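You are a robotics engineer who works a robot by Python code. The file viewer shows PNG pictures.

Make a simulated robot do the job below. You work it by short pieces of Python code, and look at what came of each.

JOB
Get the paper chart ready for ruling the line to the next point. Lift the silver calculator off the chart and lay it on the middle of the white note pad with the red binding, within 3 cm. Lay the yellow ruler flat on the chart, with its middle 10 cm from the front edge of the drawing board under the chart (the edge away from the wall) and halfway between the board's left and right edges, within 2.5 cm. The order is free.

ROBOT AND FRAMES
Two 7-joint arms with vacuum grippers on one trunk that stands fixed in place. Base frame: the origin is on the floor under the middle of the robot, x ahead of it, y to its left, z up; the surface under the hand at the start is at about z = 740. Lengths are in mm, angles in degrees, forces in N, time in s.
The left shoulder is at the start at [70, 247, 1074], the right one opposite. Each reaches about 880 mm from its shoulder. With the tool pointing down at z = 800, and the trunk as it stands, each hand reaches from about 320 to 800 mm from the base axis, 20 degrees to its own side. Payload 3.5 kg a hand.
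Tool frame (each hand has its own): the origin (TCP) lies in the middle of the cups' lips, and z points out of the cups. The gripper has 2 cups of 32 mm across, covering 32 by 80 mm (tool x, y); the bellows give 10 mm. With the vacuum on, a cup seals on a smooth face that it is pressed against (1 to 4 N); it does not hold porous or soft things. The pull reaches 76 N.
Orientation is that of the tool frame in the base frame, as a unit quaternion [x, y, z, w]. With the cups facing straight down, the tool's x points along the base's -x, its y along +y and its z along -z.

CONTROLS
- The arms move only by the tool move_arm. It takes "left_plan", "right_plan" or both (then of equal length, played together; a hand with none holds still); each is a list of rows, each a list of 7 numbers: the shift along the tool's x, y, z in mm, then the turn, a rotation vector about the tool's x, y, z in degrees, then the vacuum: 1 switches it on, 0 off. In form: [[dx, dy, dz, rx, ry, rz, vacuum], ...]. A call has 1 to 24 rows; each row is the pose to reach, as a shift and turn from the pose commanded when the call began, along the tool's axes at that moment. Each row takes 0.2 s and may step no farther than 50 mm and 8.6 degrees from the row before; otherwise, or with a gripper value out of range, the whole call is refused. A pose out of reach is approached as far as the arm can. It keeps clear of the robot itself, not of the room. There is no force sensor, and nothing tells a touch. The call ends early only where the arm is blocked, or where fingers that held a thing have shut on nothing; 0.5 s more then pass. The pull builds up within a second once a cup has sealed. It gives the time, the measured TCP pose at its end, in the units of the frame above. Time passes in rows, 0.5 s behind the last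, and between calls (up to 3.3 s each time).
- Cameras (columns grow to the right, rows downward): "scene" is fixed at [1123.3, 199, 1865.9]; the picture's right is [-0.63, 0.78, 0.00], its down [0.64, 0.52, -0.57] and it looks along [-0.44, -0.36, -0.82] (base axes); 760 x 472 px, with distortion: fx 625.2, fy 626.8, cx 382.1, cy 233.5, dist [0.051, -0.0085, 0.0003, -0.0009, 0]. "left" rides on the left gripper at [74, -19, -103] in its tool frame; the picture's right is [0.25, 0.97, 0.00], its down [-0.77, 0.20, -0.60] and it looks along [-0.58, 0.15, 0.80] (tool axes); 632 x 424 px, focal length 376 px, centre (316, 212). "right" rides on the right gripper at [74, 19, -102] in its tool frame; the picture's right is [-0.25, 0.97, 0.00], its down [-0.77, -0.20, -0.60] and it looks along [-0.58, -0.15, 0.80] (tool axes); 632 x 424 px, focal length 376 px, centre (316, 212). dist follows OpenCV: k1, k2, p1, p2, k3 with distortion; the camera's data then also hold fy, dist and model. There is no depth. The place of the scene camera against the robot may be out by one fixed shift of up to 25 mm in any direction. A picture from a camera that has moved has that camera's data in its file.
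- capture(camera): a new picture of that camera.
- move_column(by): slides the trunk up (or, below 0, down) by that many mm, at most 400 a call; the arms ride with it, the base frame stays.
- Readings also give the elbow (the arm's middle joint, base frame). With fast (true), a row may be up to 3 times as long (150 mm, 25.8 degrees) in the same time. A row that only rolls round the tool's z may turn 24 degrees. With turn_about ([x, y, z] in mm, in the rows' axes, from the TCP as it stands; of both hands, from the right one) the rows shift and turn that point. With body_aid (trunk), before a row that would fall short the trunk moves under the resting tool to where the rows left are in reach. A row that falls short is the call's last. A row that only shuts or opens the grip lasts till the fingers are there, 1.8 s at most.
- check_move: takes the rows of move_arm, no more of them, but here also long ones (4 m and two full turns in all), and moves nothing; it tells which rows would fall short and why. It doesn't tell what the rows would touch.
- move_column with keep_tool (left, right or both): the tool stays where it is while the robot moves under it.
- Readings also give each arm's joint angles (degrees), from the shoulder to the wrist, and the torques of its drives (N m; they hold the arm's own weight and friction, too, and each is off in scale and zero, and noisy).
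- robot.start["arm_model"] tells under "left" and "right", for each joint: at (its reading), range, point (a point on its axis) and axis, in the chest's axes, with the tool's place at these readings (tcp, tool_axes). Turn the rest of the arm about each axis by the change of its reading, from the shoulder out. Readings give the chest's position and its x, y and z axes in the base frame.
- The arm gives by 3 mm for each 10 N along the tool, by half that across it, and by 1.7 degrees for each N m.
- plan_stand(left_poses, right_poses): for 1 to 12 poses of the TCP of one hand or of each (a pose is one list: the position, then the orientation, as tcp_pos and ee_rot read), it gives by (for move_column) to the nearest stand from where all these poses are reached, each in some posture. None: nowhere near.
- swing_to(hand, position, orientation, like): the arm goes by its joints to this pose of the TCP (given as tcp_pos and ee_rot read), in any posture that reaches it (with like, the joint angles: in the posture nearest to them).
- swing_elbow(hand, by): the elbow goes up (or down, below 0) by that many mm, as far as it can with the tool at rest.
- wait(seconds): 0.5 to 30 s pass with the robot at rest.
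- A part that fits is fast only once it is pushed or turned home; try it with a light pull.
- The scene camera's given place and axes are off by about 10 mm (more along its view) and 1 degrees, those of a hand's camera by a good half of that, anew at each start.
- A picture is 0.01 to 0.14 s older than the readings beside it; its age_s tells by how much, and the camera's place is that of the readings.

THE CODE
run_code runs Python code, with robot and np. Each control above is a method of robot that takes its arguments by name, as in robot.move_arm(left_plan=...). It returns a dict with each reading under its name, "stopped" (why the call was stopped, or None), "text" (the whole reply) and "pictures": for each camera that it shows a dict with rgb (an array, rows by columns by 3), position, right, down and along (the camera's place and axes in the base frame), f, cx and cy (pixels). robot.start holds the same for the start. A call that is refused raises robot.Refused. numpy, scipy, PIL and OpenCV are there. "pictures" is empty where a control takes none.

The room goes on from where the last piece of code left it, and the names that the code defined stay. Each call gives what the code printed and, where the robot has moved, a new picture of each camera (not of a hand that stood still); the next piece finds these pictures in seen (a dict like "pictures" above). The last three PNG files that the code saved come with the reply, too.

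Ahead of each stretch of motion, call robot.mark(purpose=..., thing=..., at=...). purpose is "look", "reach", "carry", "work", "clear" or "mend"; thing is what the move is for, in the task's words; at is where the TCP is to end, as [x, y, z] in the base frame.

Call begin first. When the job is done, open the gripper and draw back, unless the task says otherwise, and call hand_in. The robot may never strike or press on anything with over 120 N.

Request:
begin()

```text
The code runs in /workdir/runs/start0.
t: 0.0
left_tcp_pos: [525.5, -63.9, 1053.6]
left_ee_rot: [0.0, 1.0, 0.0, 0.0]
left_joint angles: [139.8, -14.1, 51.8, 70.6, 55.7, -61.6, -3.0]
left_joint torques: [16.09, 11.51, 3.25, -5.68, 0.07, -0.05, -0.15]
left_elbow: [304.0, 134.1, 1319.8]
right_tcp_pos: [353.9, -423.2, 1041.5]
right_ee_rot: [0.0, 1.0, 0.0, -0.001]
right_joint angles: [164.8, -10.0, -48.9, 125.9, -27.4, -48.0, -26.1]
right_joint torques: [11.49, -2.18, -2.4, -6.92, -0.08, -0.05, 0.0]
right_elbow: [183.1, -209.1, 1412.3]
trunk travel left (down, up): [-570.0, 270.0]
chest position: [1.8, -0.1, 1074.3]
chest axes: [[1.0, 0.0002, -0.0001], [-0.0002, 1.0, 0.0001], [0.0001, -0.0001, 1.0]]
at 0 s; pictures: scene, right, left
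```

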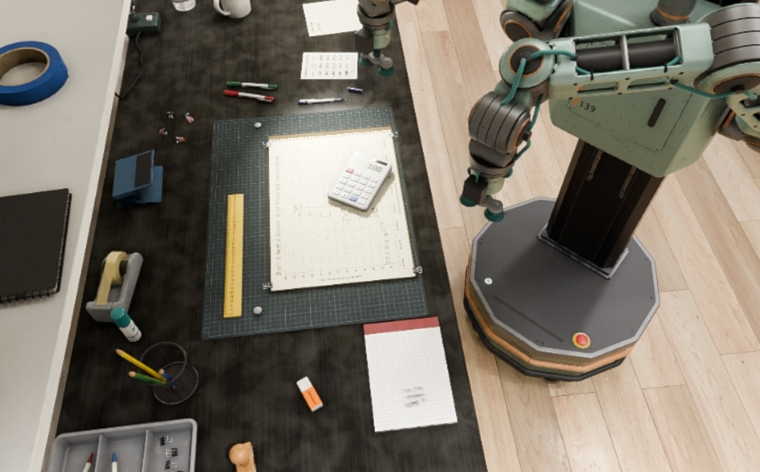

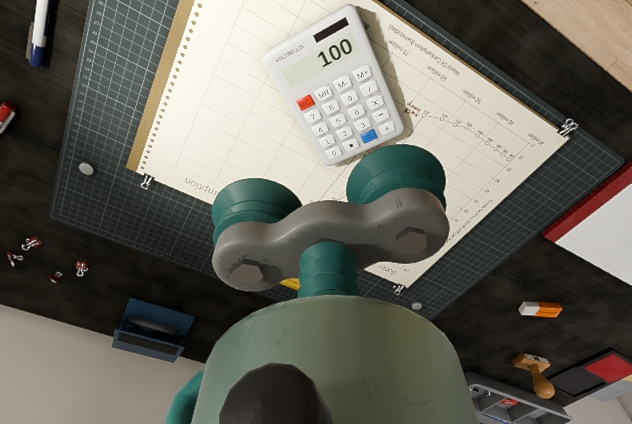

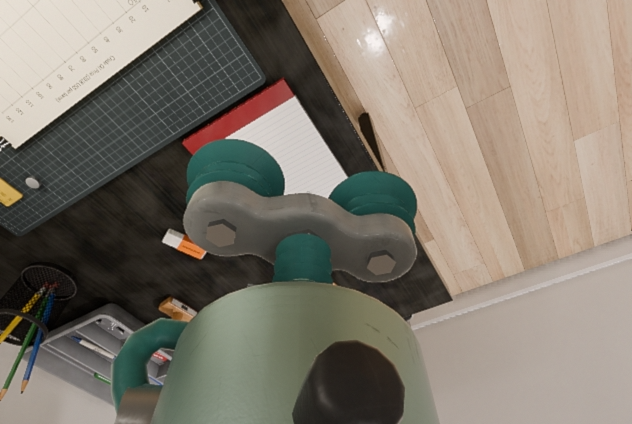

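```python
import numpy as np, cv2
from PIL import Image
s=robot.start
for k,v in s.items():
    if k not in('pictures',): print(k, v)
for c,p in s['pictures'].items():
    print(c,{k:(v if k!='rgb' else v.shape) for k,v in p.items()})
im=s['pictures']['scene']['rgb']
Image.fromarray(im[80:460,170:500]).resize((330*4,380*4),Image.LANCZOS).save('a.png')
Image.fromarray(s['pictures']['right']['rgb']).resize((632*2,424*2),Image.LANCZOS).save('b.png')
Image.fromarray(s['pictures']['left']['rgb']).resize((632*2,424*2),Image.LANCZOS).save('c.png')
```

```text
stopped None
text t: 0.0
left_tcp_pos: [525.5, -63.9, 1053.6]
left_ee_rot: [0.0, 1.0, 0.0, 0.0]
left_joint angles: [139.8, -14.1, 51.8, 70.6, 55.7, -61.6, -3.0]
left_joint torques: [16.09, 11.51, 3.25, -5.68, 0.07, -0.05, -0.15]
left_elbow: [304.0, 134.1, 1319.8]
right_tcp_pos: [353.9, -423.2, 1041.5]
right_ee_rot: [0.0, 1.0, 0.0, -0.001]
right_joint angles: [164.8, -10.0, -48.9, 125.9, -27.4, -48.0, -26.1]
right_joint torques: [11.49, -2.18, -2.4, -6.92, -0.08, -0.05, 0.0]
right_elbow: [183.1, -209.1, 1412.3]
trunk travel left (down, up): [-570.0, 270.0]
chest position: [1.8, -0.1, 1074.3]
chest axes: [[1.0, 0.0002, -0.0001], [-0.0002, 1.0, 0.0001], [0.0001, -0.0001, 1.0]]
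t 0.0
left_tcp_pos [525.5, -63.9, 1053.6]
left_ee_rot [0.0, 1.0, 0.0, 0.0]
left_joint angles [139.8, -14.1, 51.8, 70.6, 55.7, -61.6, -3.0]
left_joint torques [16.09, 11.51, 3.25, -5.68, 0.07, -0.05, -0.15]
left_elbow [304.0, 134.1, 1319.8]
right_tcp_pos [353.9, -423.2, 1041.5]
right_ee_rot [0.0, 1.0, 0.0, -0.001]
right_joint angles [164.8, -10.0, -48.9, 125.9, -27.4, -48.0, -26.1]
right_joint torques [11.49, -2.18, -2.4, -6.92, -0.08, -0.05, 0.0]
right_elbow [183.1, -209.1, 1412.3]
trunk travel left (down, up) [-570.0, 270.0]
chest position [1.8, -0.1, 1074.3]
chest axes [[1.0, 0.0002, -0.0001], [-0.0002, 1.0, 0.0001], [0.0001, -0.0001, 1.0]]
arm_model {'left': {'at': [139.77, -14.07, 51.8, 70.55, 55.74, -61.63, -2.96], 'range': [[-66.0, 170.0], [-23.0, 147.0], [-147.0, 147.0], [2.0, 144.0], [-84.0, 84.0], [-115.0, 115.0], [-172.0, 172.0]], 'point': [[69.9, 174.4, 0.1], [69.9, 246.9, 0.0], [137.0, 220.8, 79.4], [304.5, 136.4, 247.7], [456.9, -67.6, 206.6], [525.1, -64.1, 169.6], [525.1, -64.1, 114.6]], 'axis': [[0.0, -1.0, 0.0001], [-0.7635, 0.0001, 0.6458], [-0.6264, 0.2429, -0.7407], [0.6971, 0.5999, -0.3928], [0.4746, 0.0247, 0.8799], [0.0519, -0.9987, 0.0001], [0.0, 0.0001, 1.0]], 'slides': [False, False, False, False, False, False, False], 'tcp': [525.1, -64.1, -20.4], 'tool_axes': [[-1.0, -0.0002, 0.0], [-0.0002, 1.0, -0.0001], [0.0, -0.0001, -1.0]]}, 'right': {'at': [164.81, -10.01, -48.89, 125.88, -27.37, -47.98, -26.08], 'range': [[-66.0, 170.0], [-23.0, 147.0], [-147.0, 147.0], [2.0, 144.0], [-84.0, 84.0], [-115.0, 115.0], [-172.0, 172.0]], 'point': [[69.9, -174.0, 0.1], [69.9, -246.6, 0.1], [97.5, -227.9, 102.0], [182.8, -207.5, 338.2], [301.5, -396.7, 209.2], [353.4, -422.0, 157.2], [353.4, -422.1, 102.2]], 'axis': [[0.0, -1.0, 0.0001], [0.9651, 0.0, -0.2619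], [0.2579, 0.1739, 0.9504], [0.6972, 0.6475, -0.3077], [-0.601, 0.294, -0.7432], [-0.4395, -0.8983, 0.0], [0.0005, -0.0003, -1.0]], 'slides': [False, False, False, False, False, False, False], 'tcp': [353.5, -422.1, -32.8], 'tool_axes': [[-1.0, -0.0001, -0.0005], [-0.0001, 1.0, -0.0003], [0.0005, -0.0003, -1.0]]}}
scene {'position': array([1123.3,  199. , 1865.9]), 'right': array([-0.6284,  0.7779,  0.    ]), 'down': array([ 0.6409,  0.5178, -0.5667]), 'along': array([-0.4408, -0.3561, -0.8239]), 'f': 625.2, 'cx': 382.1, 'cy': 233.5, 'fy': 626.8, 'dist': array([ 0.051 , -0.0085,  0.0003, -0.0009,  0.    ]), 'model': 'radial', 'age_s': 0.104, 'rgb': (472, 760, 3)}
right {'position': array([ 279.2, -401.6, 1144.4]), 'right': array([ 2.537e-01,  9.673e-01, -7.000e-04]), 'down': array([ 0.7701, -0.2016,  0.6052]), 'along': array([ 0.5852, -0.1541, -0.7961]), 'f': 376.5, 'cx': 316.0, 'cy': 212.0, 'age_s': 0.02, 'rgb': (424, 632, 3)}
left {'position': array([ 451.5,  -83.4, 1156.4]), 'right': array([-0.2529,  0.9675,  0.    ]), 'down': array([0.7705, 0.2014, 0.6046]), 'along': array([ 0.585 ,  0.1529, -0.7965]), 'f': 376.5, 'cx': 316.0, 'cy': 212.0, 'age_s': 0.041, 'rgb': (424, 632, 3)}
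at 0 s; pictures: a.png, b.png, c.png
```

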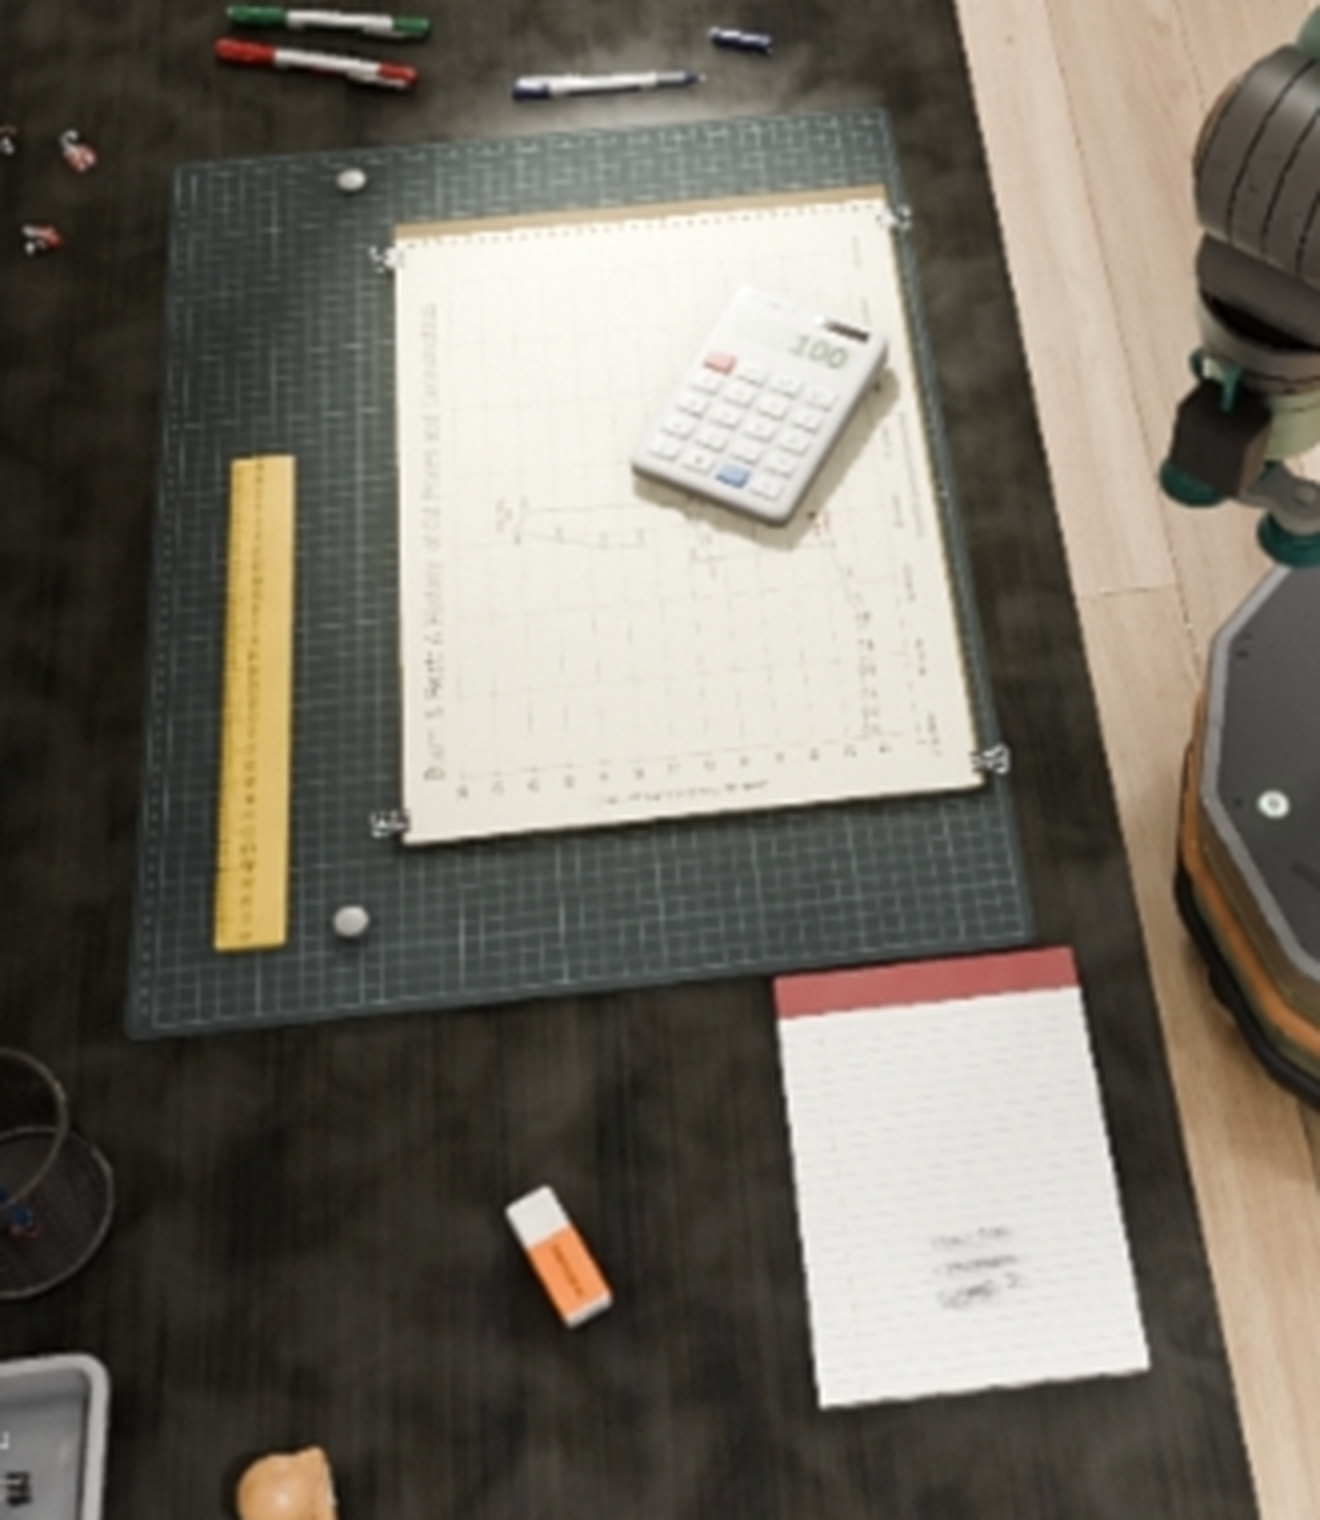

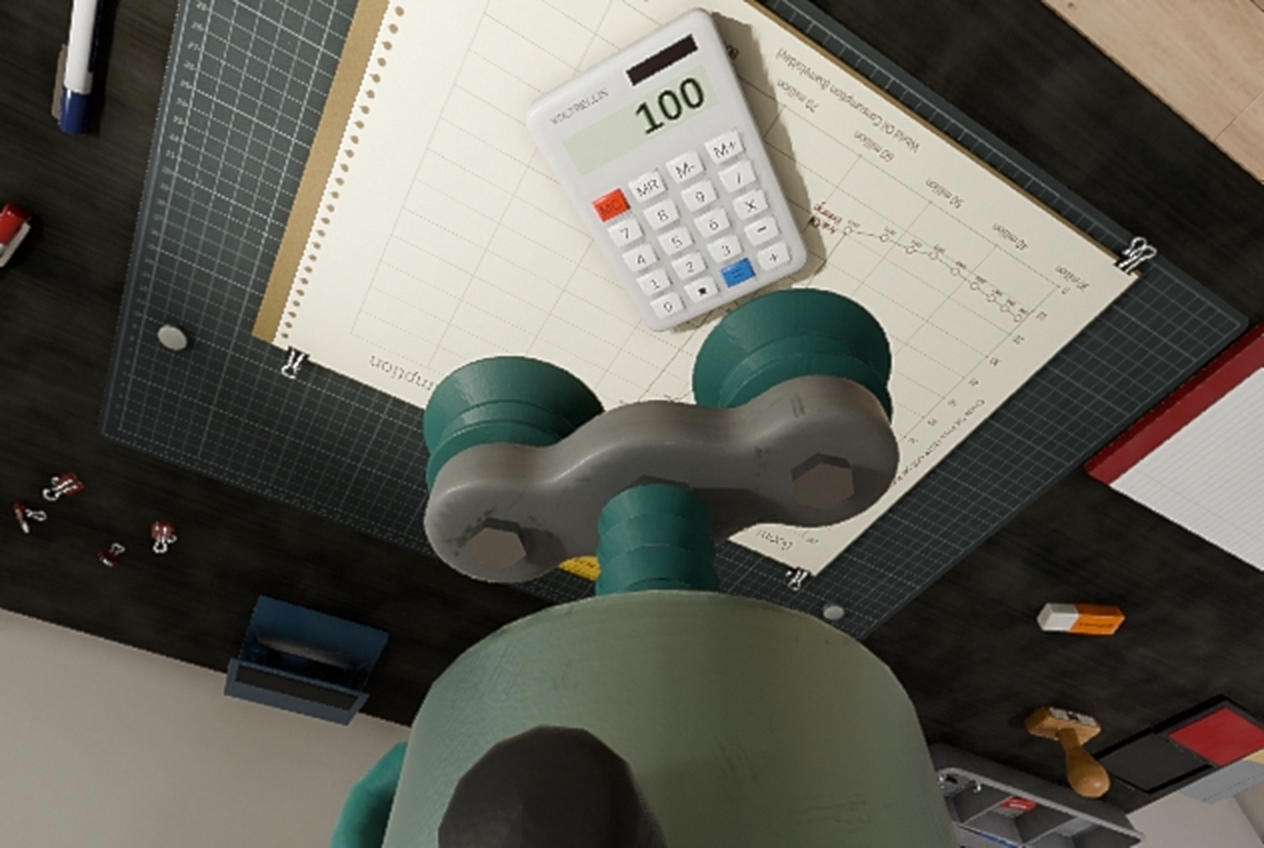

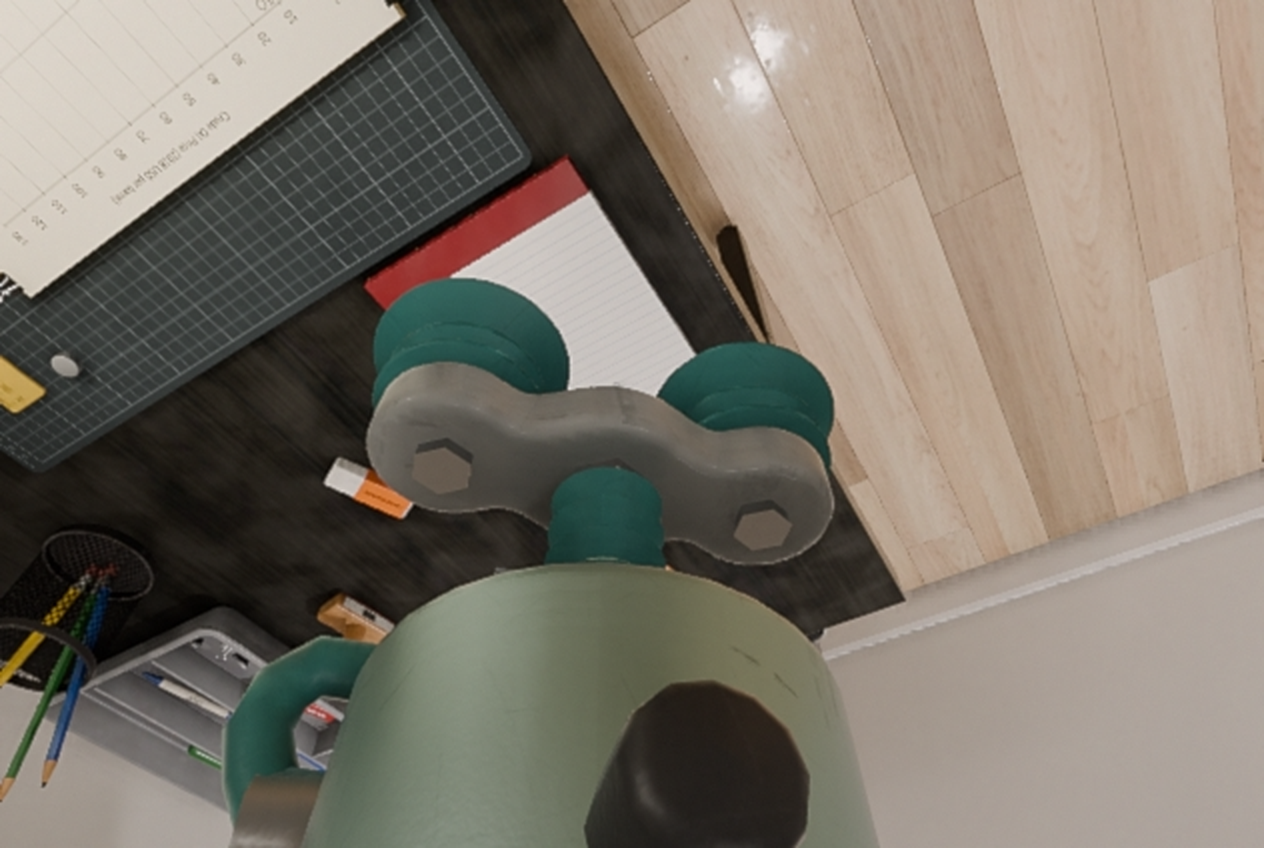

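```python
P0=s['pictures']
def ray(p,uv):
    u,v=uv
    if 'dist' in p and p['dist'] is not None:
        K=np.array([[p['f'],0,p['cx']],[0,p.get('fy',p['f']),p['cy']],[0,0,1]])
        x,y=cv2.undistortPoints(np.array([[[u,v]]],float),K,np.array(p['dist']))[0,0]
    else:
        x=(u-p['cx'])/p['f'];y=(v-p['cy'])/p['f']
    d=x*np.array(p['right'])+y*np.array(p['down'])+np.array(p['along'])
    return np.array(p['position'],float),d/np.linalg.norm(d)
def onz(p,uv,z):
    o,d=ray(p,uv);return o+d*(z-o[2])/d[2]
def proj(p,X):
    X=np.atleast_2d(X)-np.array(p['position'])
    x=X@p['right']/(X@p['along']);y=X@p['down']/(X@p['along'])
    if 'dist' in p:
        k1,k2,p1,p2,k3=p['dist'];r2=x*x+y*y;k=1+k1*r2+k2*r2**2+k3*r2**3
        x,y=x*k+2*p1*x*y+p2*(r2+2*x*x),y*k+p1*(r2+2*y*y)+2*p2*x*y
    return np.stack([p['cx']+p['f']*x,p['cy']+p.get('fy',p['f'])*y],-1)
def tri(obs):
    A=np.zeros((3,3));b=np.zeros(3);R=[]
    for p,uv in obs:
        o,d=ray(p,uv);M=np.eye(3)-np.outer(d,d);A+=M;b+=M@o;R.append((o,M))
    X=np.linalg.solve(A,b)
    return X,[round(float(np.linalg.norm(M@(X-o))),1) for o,M in R]
S=lambda u,v:(170+u/4-.5,80+v/4-.5)
H=lambda u,v:(u/2-.5,v/2-.5)
pts={
'magnetR':{'scene':S(351,179),'right':H(172,337)},
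'magnetL':{'scene':S(351,920),'right':H(833,611),'left':H(65,366)},
'board_backR':{'scene':S(395,225),'right':H(252,336)},
'board_backL':{'scene':S(405,845),'right':H(815,577),'left':H(30,297)},
'board_frontL':{'scene':S(986,784),'right':H(1141,274),'left':H(404,14)},
'mat_backR':{'scene':S(173,165),'right':H(100,437)},
'mat_frontL':{'scene':S(1035,940),'right':H(1254,323),'left':H(534,165)},
'mat_backL':{'scene':S(125,1040),'left':H(38,474)},
'pad_backR':{'scene':S(775,980),'right':H(1086,468),'left':H(365,286)},
'pad_frontR':{'scene':S(1071,948),'left':H(568,156)},
'ruler_frontL':{'scene':S(285,945),'left':H(47,391)},
'ruler_backL':{'scene':S(215,950),'left':H(15,414)},
'calc_red':{'scene':S(719,361),'right':H(610,205)},
'calc_blue':{'scene':S(733,474),'right':H(737,271)},
'calc_solar':{'scene':S(843,328),'right':H(662,60)},
'eraser':{'scene':S(558,1255),'right':H(1081,618)},
}
for k,o in pts.items():
    X,r=tri([(P0[c],uv) for c,uv in o.items()])
    print(k,X.round(1),r,{c:onz(P0[c],uv,742)[:2].round(1).tolist() for c,uv in o.items()})
def ortho(p,z,x0,x1,y0,y1,res=1.):
    xs=np.arange(x1,x0,-res);ys=np.arange(y1,y0,-res)
    X,Y=np.meshgrid(xs,ys,indexing='ij')
    uv=proj(p,np.stack([X.ravel(),Y.ravel(),np.full(X.size,z)],-1)).reshape(*X.shape,2).astype(np.float32)
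    return cv2.remap(p['rgb'],uv[...,0],uv[...,1],cv2.INTER_CUBIC)
Image.fromarray(ortho(P0['scene'],742,200,1200,-800,400,1)).save('a.png')
```

```text
magnetR [ 446.2 -755.   717.3] [2.2, 2.2] {'scene': [461.6, -731.6], 'right': [437.1, -737.3]}
magnetL [ 815.4 -373.5  731.7] [5.2, 5.8, 8.9] {'scene': [823.2, -365.7], 'right': [803.5, -368.6], 'left': [802.8, -374.4]}
board_backR [ 458.2 -703.7  719. ] [1.6, 1.6] {'scene': [472.0, -683.6], 'right': [448.9, -689.1]}
board_backL [ 766.5 -383.7  732.4] [6.5, 6.1, 10.4] {'scene': [775.7, -374.9], 'right': [757.9, -378.3], 'left': [754.0, -385.7]}
board_frontL [ 547.4 -169.7  734.3] [7.9, 7.8, 9.6] {'scene': [560.0, -165.1], 'right': [543.1, -165.4], 'left': [540.3, -175.8]}
mat_backR [ 506.2 -854.9  715.4] [4.3, 4.3] {'scene': [522.5, -824.9], 'right': [493.2, -832.7]}
mat_frontL [604.3 -95.1 730.3] [6.4, 8.3, 7.7] {'scene': [616.6, -91.5], 'right': [595.3, -94.3], 'left': [596.7, -101.5]}
mat_backL [ 932.2 -422.7  718.7] [5.4, 5.4] {'scene': [937.4, -404.2], 'left': [908.5, -411.0]}
pad_backR [ 704.9 -183.4  729.7] [5.5, 7.9, 8.0] {'scene': [715.2, -178.6], 'right': [692.1, -181.7], 'left': [694.6, -187.7]}
pad_frontR [596.1 -83.2 713.4] [1.4, 1.4] {'scene': [608.9, -74.9], 'left': [587.2, -84.4]}
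ruler_frontL [ 846.4 -399.5  719.2] [5.9, 5.9] {'scene': [853.5, -381.2], 'left': [827.3, -389.8]}
ruler_backL [ 871.  -423.4  722.2] [5.8, 5.8] {'scene': [877.1, -406.2], 'left': [853.5, -414.8]}
calc_red [ 427.6 -457.1  740.4] [4.1, 4.1] {'scene': [429.6, -460.4], 'right': [425.0, -453.2]}
calc_blue [ 485.2 -396.5  739.9] [4.6, 4.6] {'scene': [488.0, -399.9], 'right': [481.6, -392.5]}
calc_solar [ 363.5 -413.3  744.6] [5.6, 5.6] {'scene': [364.2, -419.8], 'right': [361.1, -408.7]}
eraser [ 881.5 -166.9  732.4] [3.6, 3.6] {'scene': [885.2, -167.1], 'right': [864.9, -169.6]}
at 0 s; pictures: a.png
```

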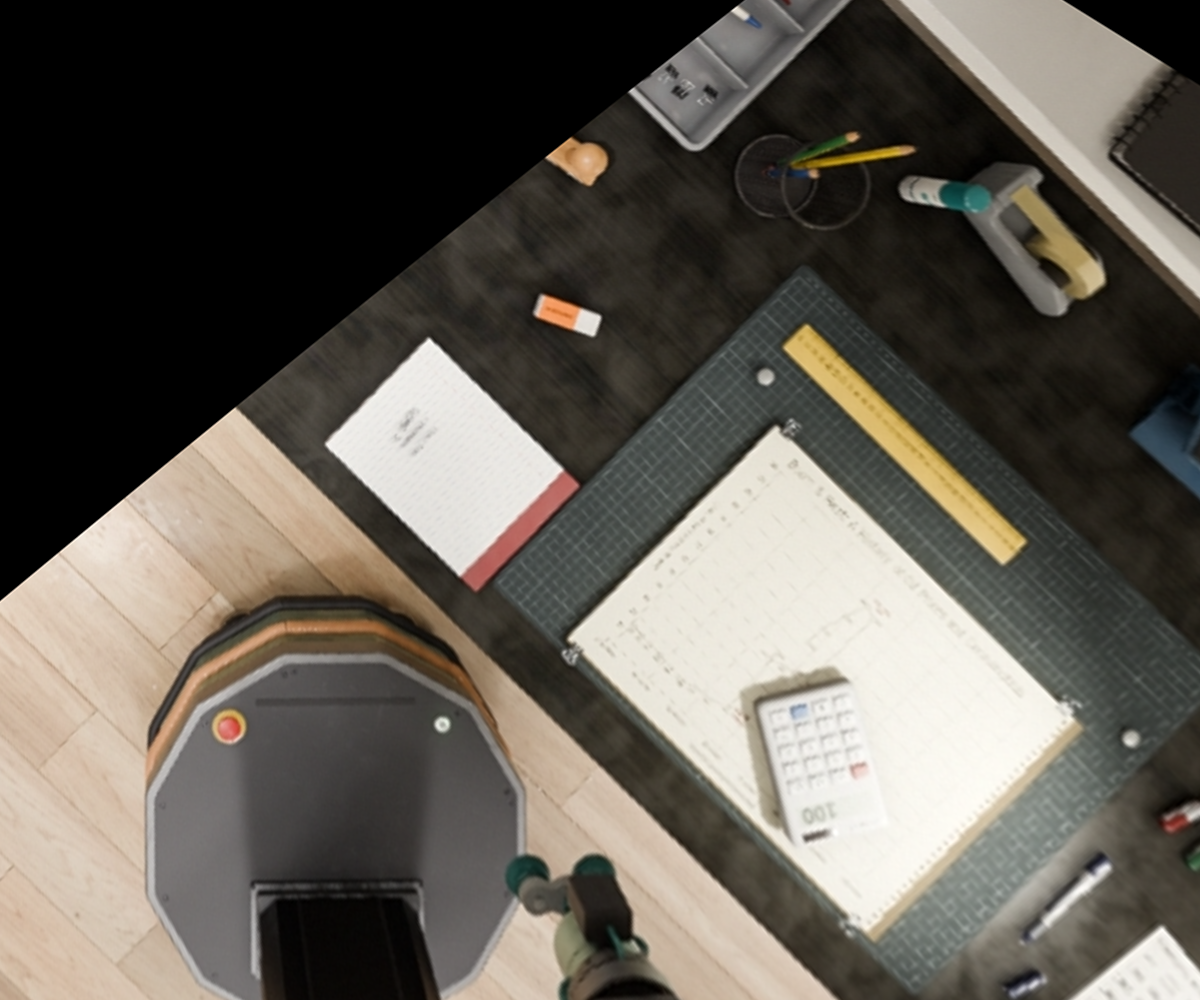

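```python
from scipy.spatial.transform import Rotation as Rot
def crop(p,u0,v0,u1,v1,k,name):
    im=p['rgb'] if isinstance(p,dict) else p
    Image.fromarray(im[v0:v1,u0:u1]).resize(((u1-u0)*k,(v1-v0)*k),Image.BICUBIC).save(name)
R0=Rot.from_quat([0,1,0,0])
def Rdown(yaw): return Rot.from_euler('z',yaw,degrees=True)*R0
for pos in [(745,-515),(725,-535),(705,-556),(685,-576),(665,-596)]:
    for yaw in (-44,136):
        r=robot.plan_stand(right_poses=[[*pos,742,*Rdown(yaw).as_quat()]])
        print(pos,yaw,r['text'] if isinstance(r,dict) else r)
crop(P0['right'],240,0,440,190,6,'a.png')
crop(P0['scene'],315,135,415,225,12,'b.png')
crop(P0['scene'],340,0,540,240,5,'c.png')
```

```text
(745, -515) -44 by: None
(745, -515) 136 by: None
(725, -535) -44 by: None
(725, -535) 136 by: None
(705, -556) -44 by: None
(705, -556) 136 by: None
(685, -576) -44 by: None
(685, -576) 136 by: None
(665, -596) -44 by: None
(665, -596) 136 by: None
at 0 s; pictures: scene, a.png, b.png, c.png
```

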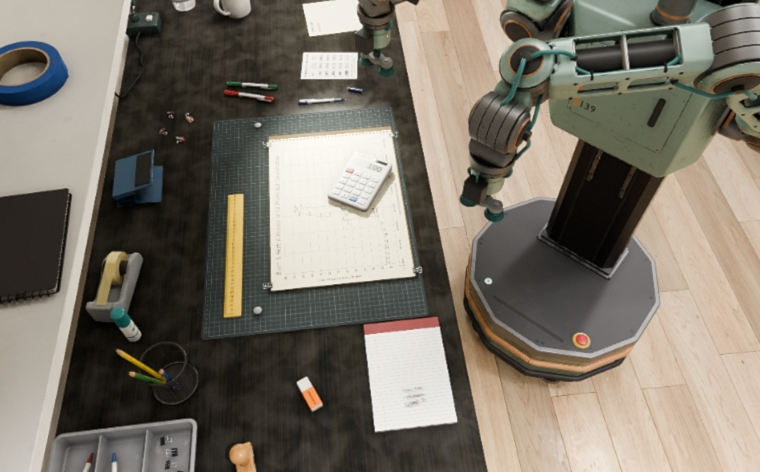

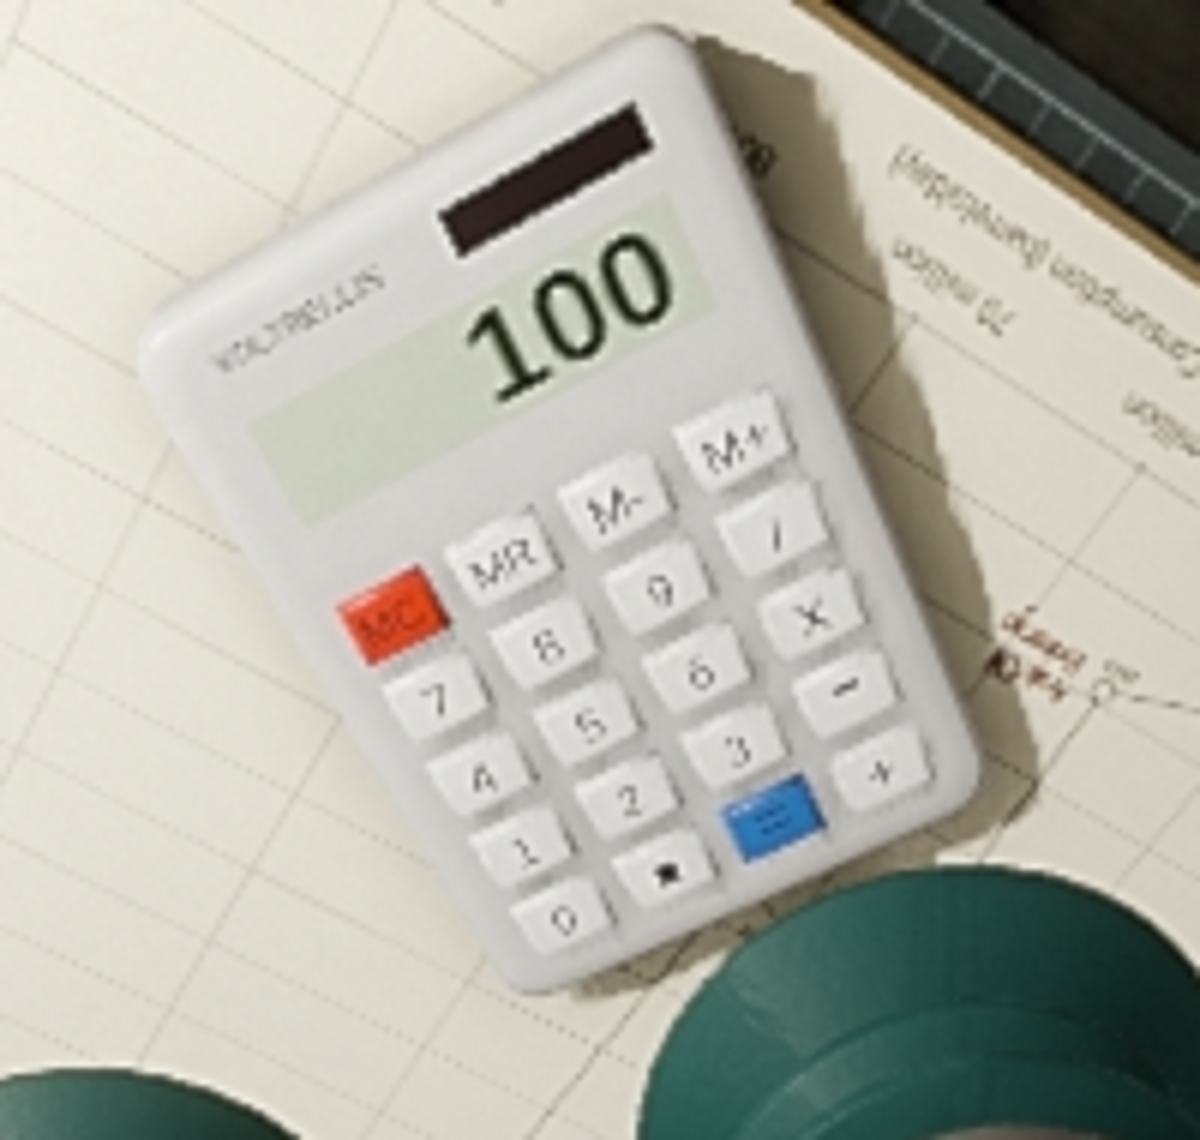

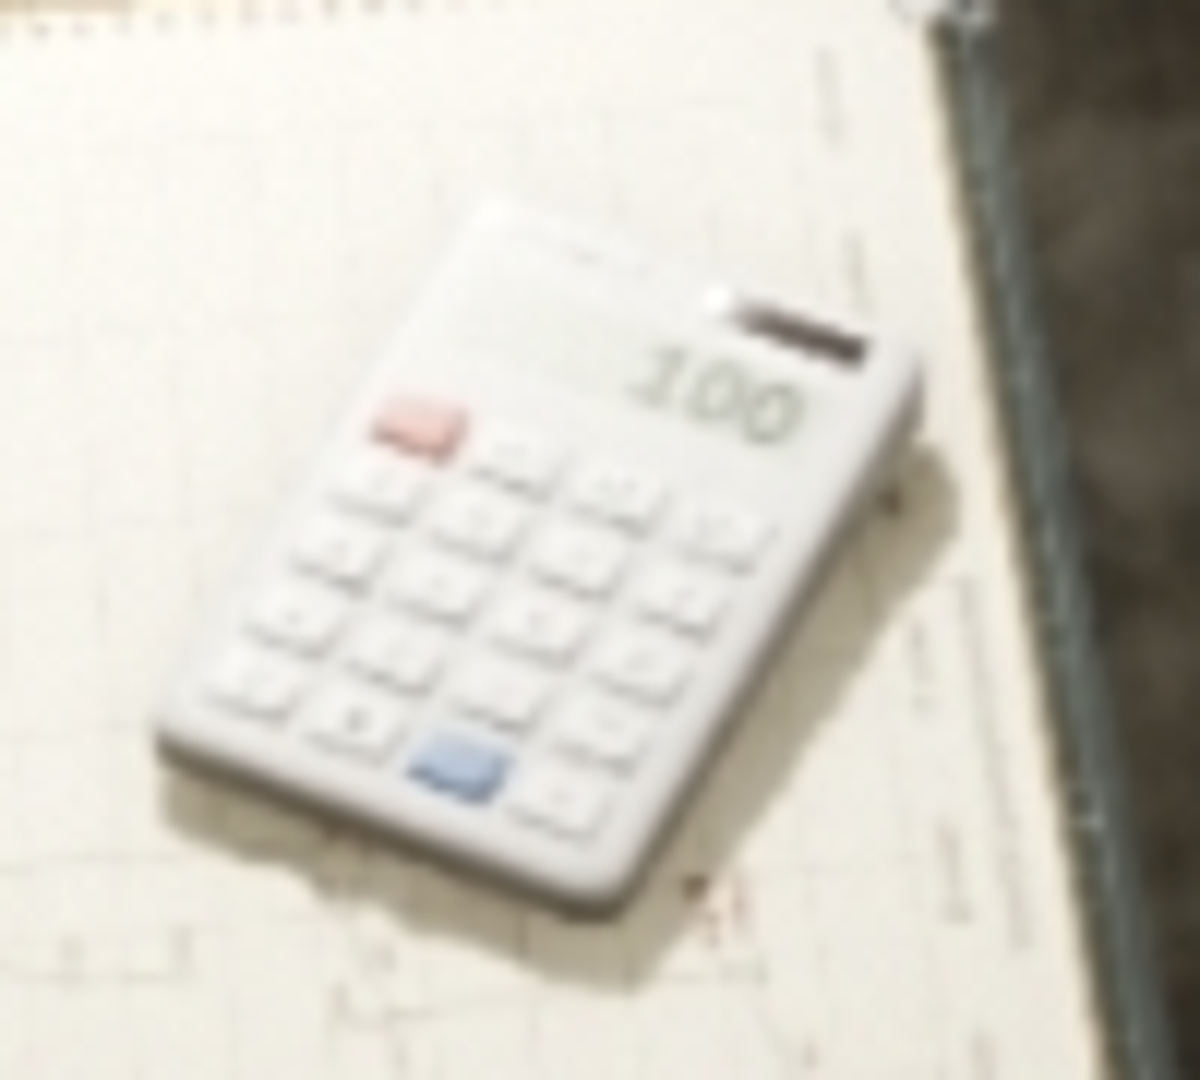

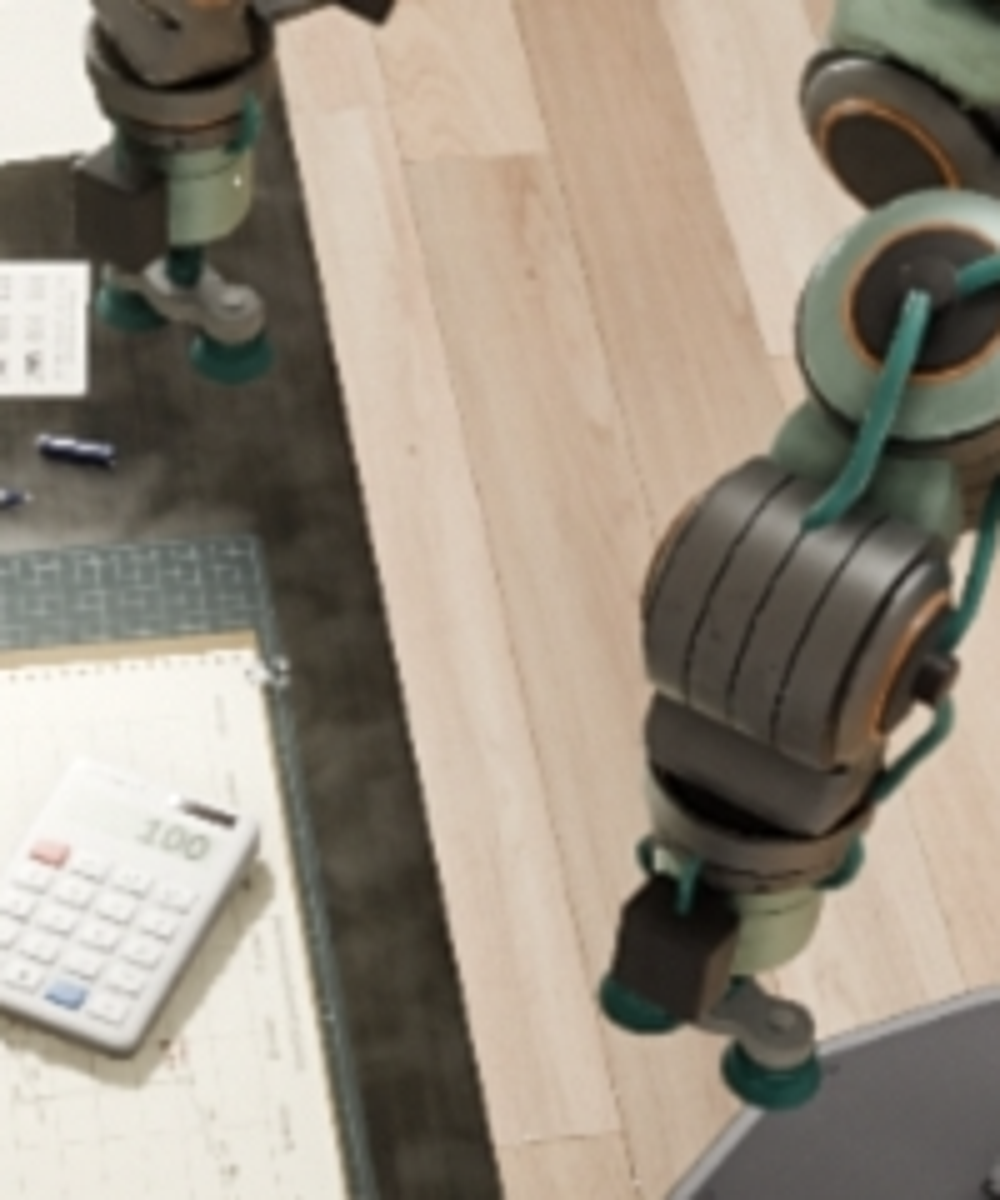

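```python
from scipy.optimize import least_squares
from PIL import ImageDraw
def overlay(p,curves,box,k,name):
    u0,v0,u1,v1=box
    im=Image.fromarray(p['rgb'][v0:v1,u0:u1]).resize(((u1-u0)*k,(v1-v0)*k),Image.BICUBIC)
    d=ImageDraw.Draw(im)
    for c in curves:
        uv=(proj(p,np.array(c))-[u0,v0]+.5)*k
        if len(uv)>1:d.line([tuple(x) for x in uv],fill=(255,0,255),width=1)
        else: d.ellipse([uv[0,0]-3,uv[0,1]-3,uv[0,0]+3,uv[0,1]+3],outline=(255,0,255))
    im.save(name)
def cups(pos,q,r=16,z=0):
    R=Rot.from_quat(q);t=np.linspace(0,2*np.pi,60)
    return [np.array(pos)+R.apply(np.stack([r*np.cos(t),sy*24+r*np.sin(t),0*t+z],-1)) for sy in(-1,1)]
cr=cups(s['right_tcp_pos'],s['right_ee_rot']);cl=cups(s['left_tcp_pos'],s['left_ee_rot'])
overlay(P0['right'],cr,(190,120,470,320),5,'a.png')
overlay(P0['left'],cl,(160,120,440,320),5,'b.png')
overlay(P0['scene'],cr+cl,(340,30,530,240),6,'c.png')
```

```text
at 0 s; pictures: a.png, b.png, c.png
```

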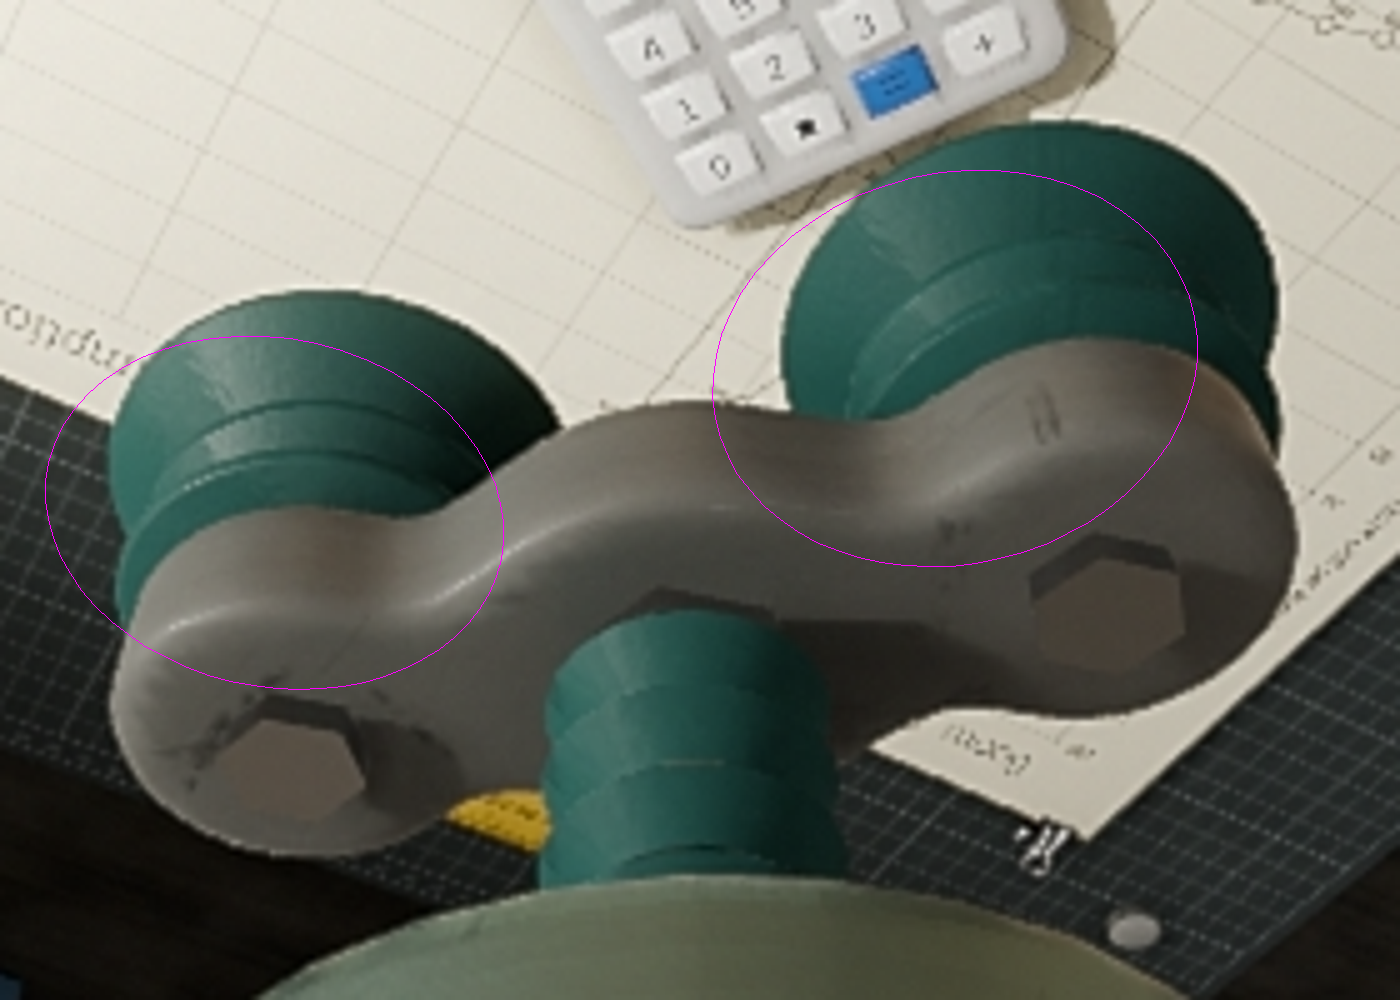

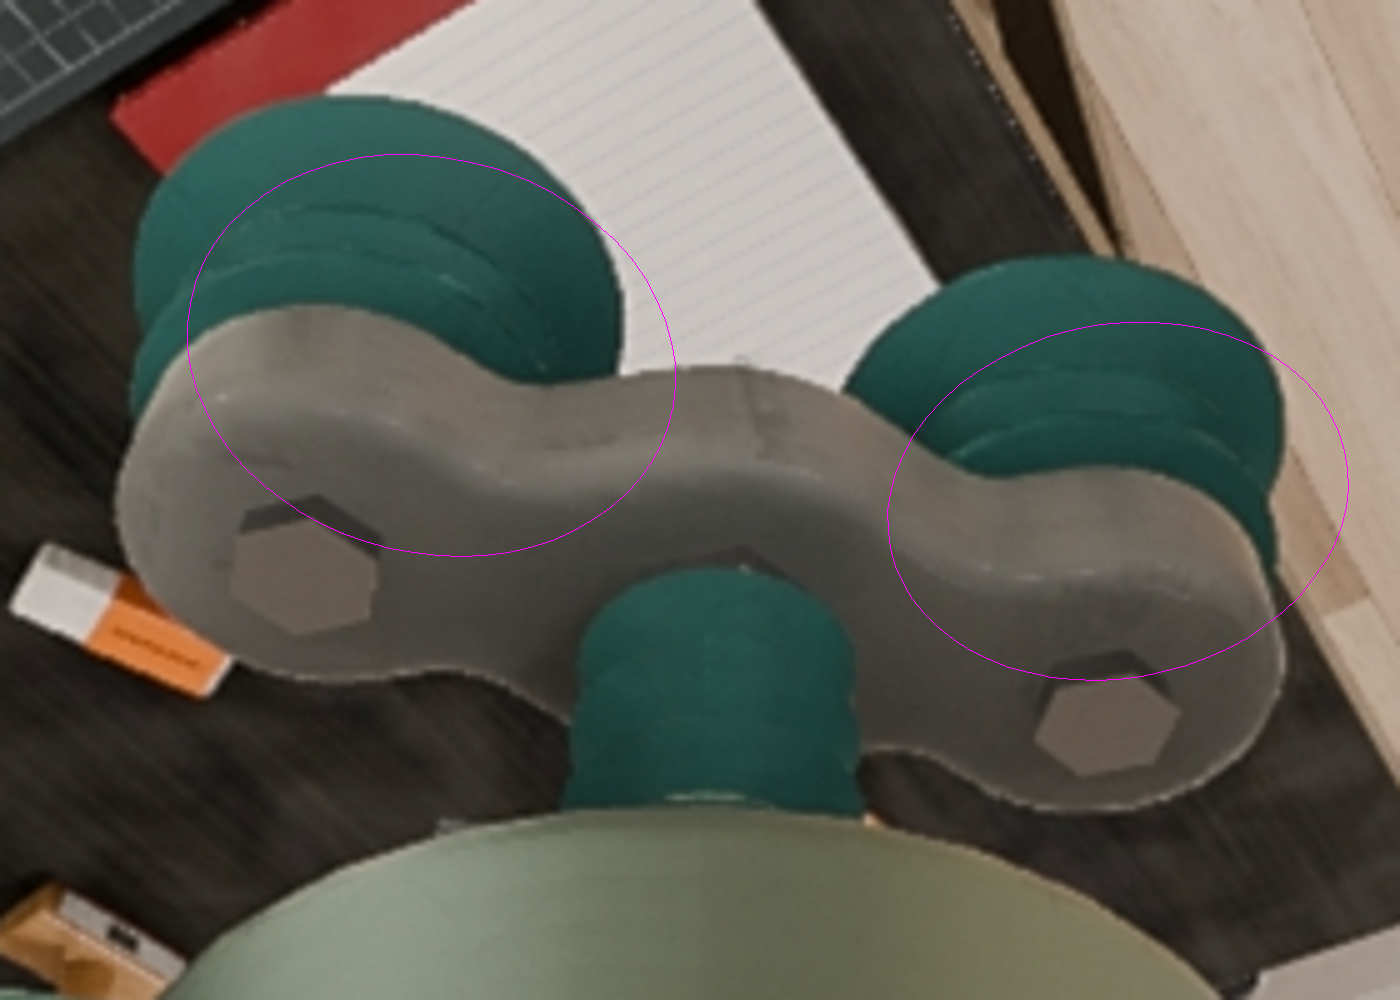

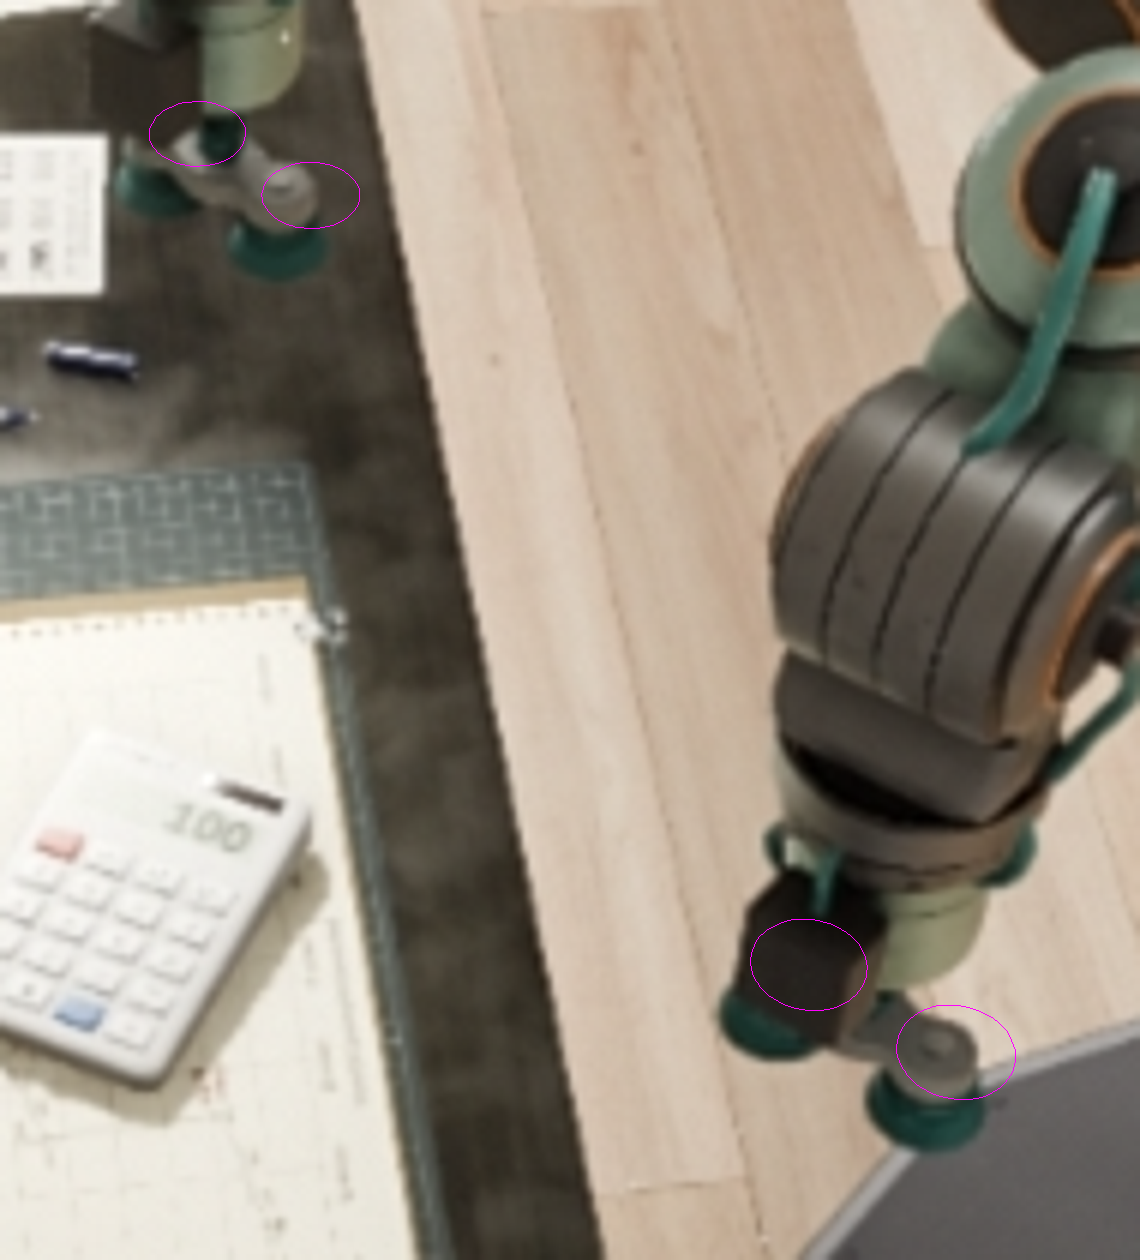

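```python
def adj(p,d,R=None):
    # d: shift(3) and rotation vector in degrees(3); in tool axes if R is given
    q=dict(p);t=np.array(d[:3]);w=np.radians(d[3:])
    if R is not None: t=R.apply(t);w=R.apply(w)
    Q=Rot.from_rotvec(w);q['position']=np.array(p['position'])+t
    for k in('right','down','along'):q[k]=Q.apply(p[k])
    return q
def cc(l,u0,v0,k): return [(u0+u/k-.5,v0+v/k-.5) for u,v in l]
def refine_edge(im,uv,c,w=3):
    uv=np.array(uv);n=uv-np.array(c);n/=np.linalg.norm(n)
    t=np.linspace(-w,w,61);pp=(uv+t[:,None]*n).astype(np.float32)
    g=cv2.remap(im[...,0].astype(np.float32),pp[None,:,0],pp[None,:,1],cv2.INTER_LINEAR)[0]
    m=(g[:8].mean()+g[-8:].mean())/2;i=np.argmax(g>m)
    return tuple(uv+t[i]*n)
cupR={-1:cc([(112,435),(140,365),(200,315),(260,295),(320,290),(400,302),(470,335),(520,376),(550,415)],190,120,5),
       1:cc([(785,385),(783,330),(810,250),(900,170),(980,132),(1060,121),(1140,133),(1210,172),(1260,230),(1278,300)],190,120,5)}
cupL={-1:cc([(340,95),(420,102),(500,137),(570,195),(610,260),(624,330)],160,120,5),
       1:cc([(850,385),(880,338),(930,295),(1160,272),(1220,305),(1262,350),(1283,420)],160,120,5)}
cupR={k:[refine_edge(P0['right']['rgb'],uv,cc([{-1:(340,470),1:(1030,320)}[k]],190,120,5)[0]) for uv in v] for k,v in cupR.items()}
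cupL={k:[refine_edge(P0['left']['rgb'],uv,cc([{-1:(380,300),1:(1055,435)}[k]],160,120,5)[0]) for uv in v] for k,v in cupL.items()}
cupL[-1]+=cc([(134,270),(150,200),(200,138),(260,107)],160,120,5)
scup=[('right',-1,cc([(164,183)],340,30,6)[0]),('right',1,cc([(277,246)],340,30,6)[0]),('left',-1,cc([(778,1013)],340,30,6)[0]),('left',1,cc([(926,1103)],340,30,6)[0])]
Rr=Rot.from_quat(s['right_ee_rot']);Rl=Rot.from_quat(s['left_ee_rot'])
hz={'magnetR':(6,2),'magnetL':(6,2),'board_backR':(6,1.5),'board_backL':(6,1.5),'board_frontL':(6,1.5),'mat_backR':(2,1),'mat_frontL':(2,1),'mat_backL':(2,1),'pad_backR':(6,3),'pad_frontR':(6,3),'ruler_frontL':(4,1.5),'ruler_backL':(4,1.5),'eraser':(8,3)}
names=list(pts)
X0=np.array([tri([(P0[c],uv) for c,uv in pts[k].items()])[0] for k in names])
def cupres(cam,tcp,cupd):
    r=[]
    for k,v in cupd.items():
        for uv in v:
            X=onz(cam,uv,tcp[2]);r.append((np.hypot(X[0]-tcp[0],X[1]-tcp[1]-24*k)-16)/0.25)
    return r
def cams(x): return {'scene':adj(P0['scene'],x[:6]),'right':adj(P0['right'],x[6:12],Rr),'left':adj(P0['left'],x[12:18],Rl)}
def res(x):
    C=cams(x);zt=x[18];X=x[19:].reshape(-1,3);r=[]
    r+=list(x[:3]/15)+list(x[3:6]/.8)+list(x[6:9]/4)+list(x[9:12]/.45)+list(x[12:15]/4)+list(x[15:18]/.45)+[(zt-740)/15]
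    for k,Xk in zip(names,X):
        for c,uv in pts[k].items(): r+=list((proj(C[c],Xk)[0]-uv)/.7)
        if k in hz:r.append((Xk[2]-zt-hz[k][0])/hz[k][1])
    r+=cupres(C['right'],s['right_tcp_pos'],cupR)+cupres(C['left'],s['left_tcp_pos'],cupL)
    for h,k,uv in scup: r+=list((proj(C['scene'],np.array(s[h+'_tcp_pos'])+[0,24*k,0])[0]-uv)/.6)
    return np.array(r)
sol=least_squares(res,np.r_[np.zeros(18),740,X0.ravel()])
x=sol.x;sd=np.sqrt(np.diag(np.linalg.inv(sol.jac.T@sol.jac)))
np.set_printoptions(suppress=True,linewidth=150)
print(2*sol.cost,len(sol.fun)-len(x));print(x[:18].reshape(3,6).round(2),x[18]);print(sd[:19].round(2))
for k,Xk,e in zip(names,x[19:].reshape(-1,3),sd[19:].reshape(-1,3)):print(k,Xk.round(1),e.round(1))
C=cams(x);zt=x[18]
for k,uv,h in [('ruler',S(232,460),4),('ruler',S(294,455),4),('ruler',S(285,945),4),('ruler',S(215,950),4),('pad',S(820,1407),6),('pad',S(1150,1367),6),('board_frontR',S(883,185),6)]:
    print(k,onz(C['scene'],uv,zt+h).round(1))
```

```text
43.70714946218217 83
[[-14.48   1.61   4.24  -0.48  -0.07  -0.38]
 [ -0.76  -5.46  -1.55  -0.09  -0.23   0.04]
 [ -0.34   4.82  -3.85   0.01  -0.4    0.32]] 740.1158370001267
[4.42 3.03 5.41 0.17 0.26 0.13 0.42 0.39 0.42 0.16 0.21 0.13 0.48 0.37 0.45 0.17 0.24 0.14 2.05]
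magnetR [ 438.3 -740.2  746.1] [1.5 2.9 2.5]
magnetL [ 805.8 -373.4  746.2] [2.1 1.7 2.3]
board_backR [ 449.8 -692.   746.5] [1.4 2.5 2.3]
board_backL [ 757.1 -383.6  746.7] [1.9 1.7 2.2]
board_frontL [ 543.4 -171.5  746.7] [1.3 1.1 1.9]
mat_backR [ 496.1 -839.4  742.1] [1.7 3.4 2.2]
mat_frontL [600.5 -97.4 742.7] [1.5 1.2 2.1]
mat_backL [ 918.5 -415.   741.8] [2.6 2.3 2.3]
pad_backR [ 698.4 -185.3  743.7] [1.8 1.2 2.2]
pad_frontR [591.5 -80.4 744. ] [1.6 1.1 2.6]
ruler_frontL [ 834.  -391.2  743.3] [2.3 2.1 2.3]
ruler_backL [ 858.7 -415.7  744.5] [2.3 2.2 2.4]
calc_red [ 420.1 -455.6  763.8] [1.3 1.2 2.6]
calc_blue [ 476.1 -397.9  760. ] [1.4 1.2 2.4]
calc_solar [ 358.5 -413.1  767.5] [1.1 1.  2.8]
eraser [ 868.7 -174.5  745.8] [2.4 1.6 2.7]
ruler [ 636.9 -638.2  744.1]
ruler [ 612.5 -613.1  744.1]
ruler [ 834.9 -390.7  744.1]
ruler [ 858.4 -416.2  744.1]
pad [847.8 -35.1 746.1]
pad [741.4  70.1 746.1]
board_frontR [ 237.4 -478.5  746.1]
at 0 s; pictures: none, as the robot has not moved
```

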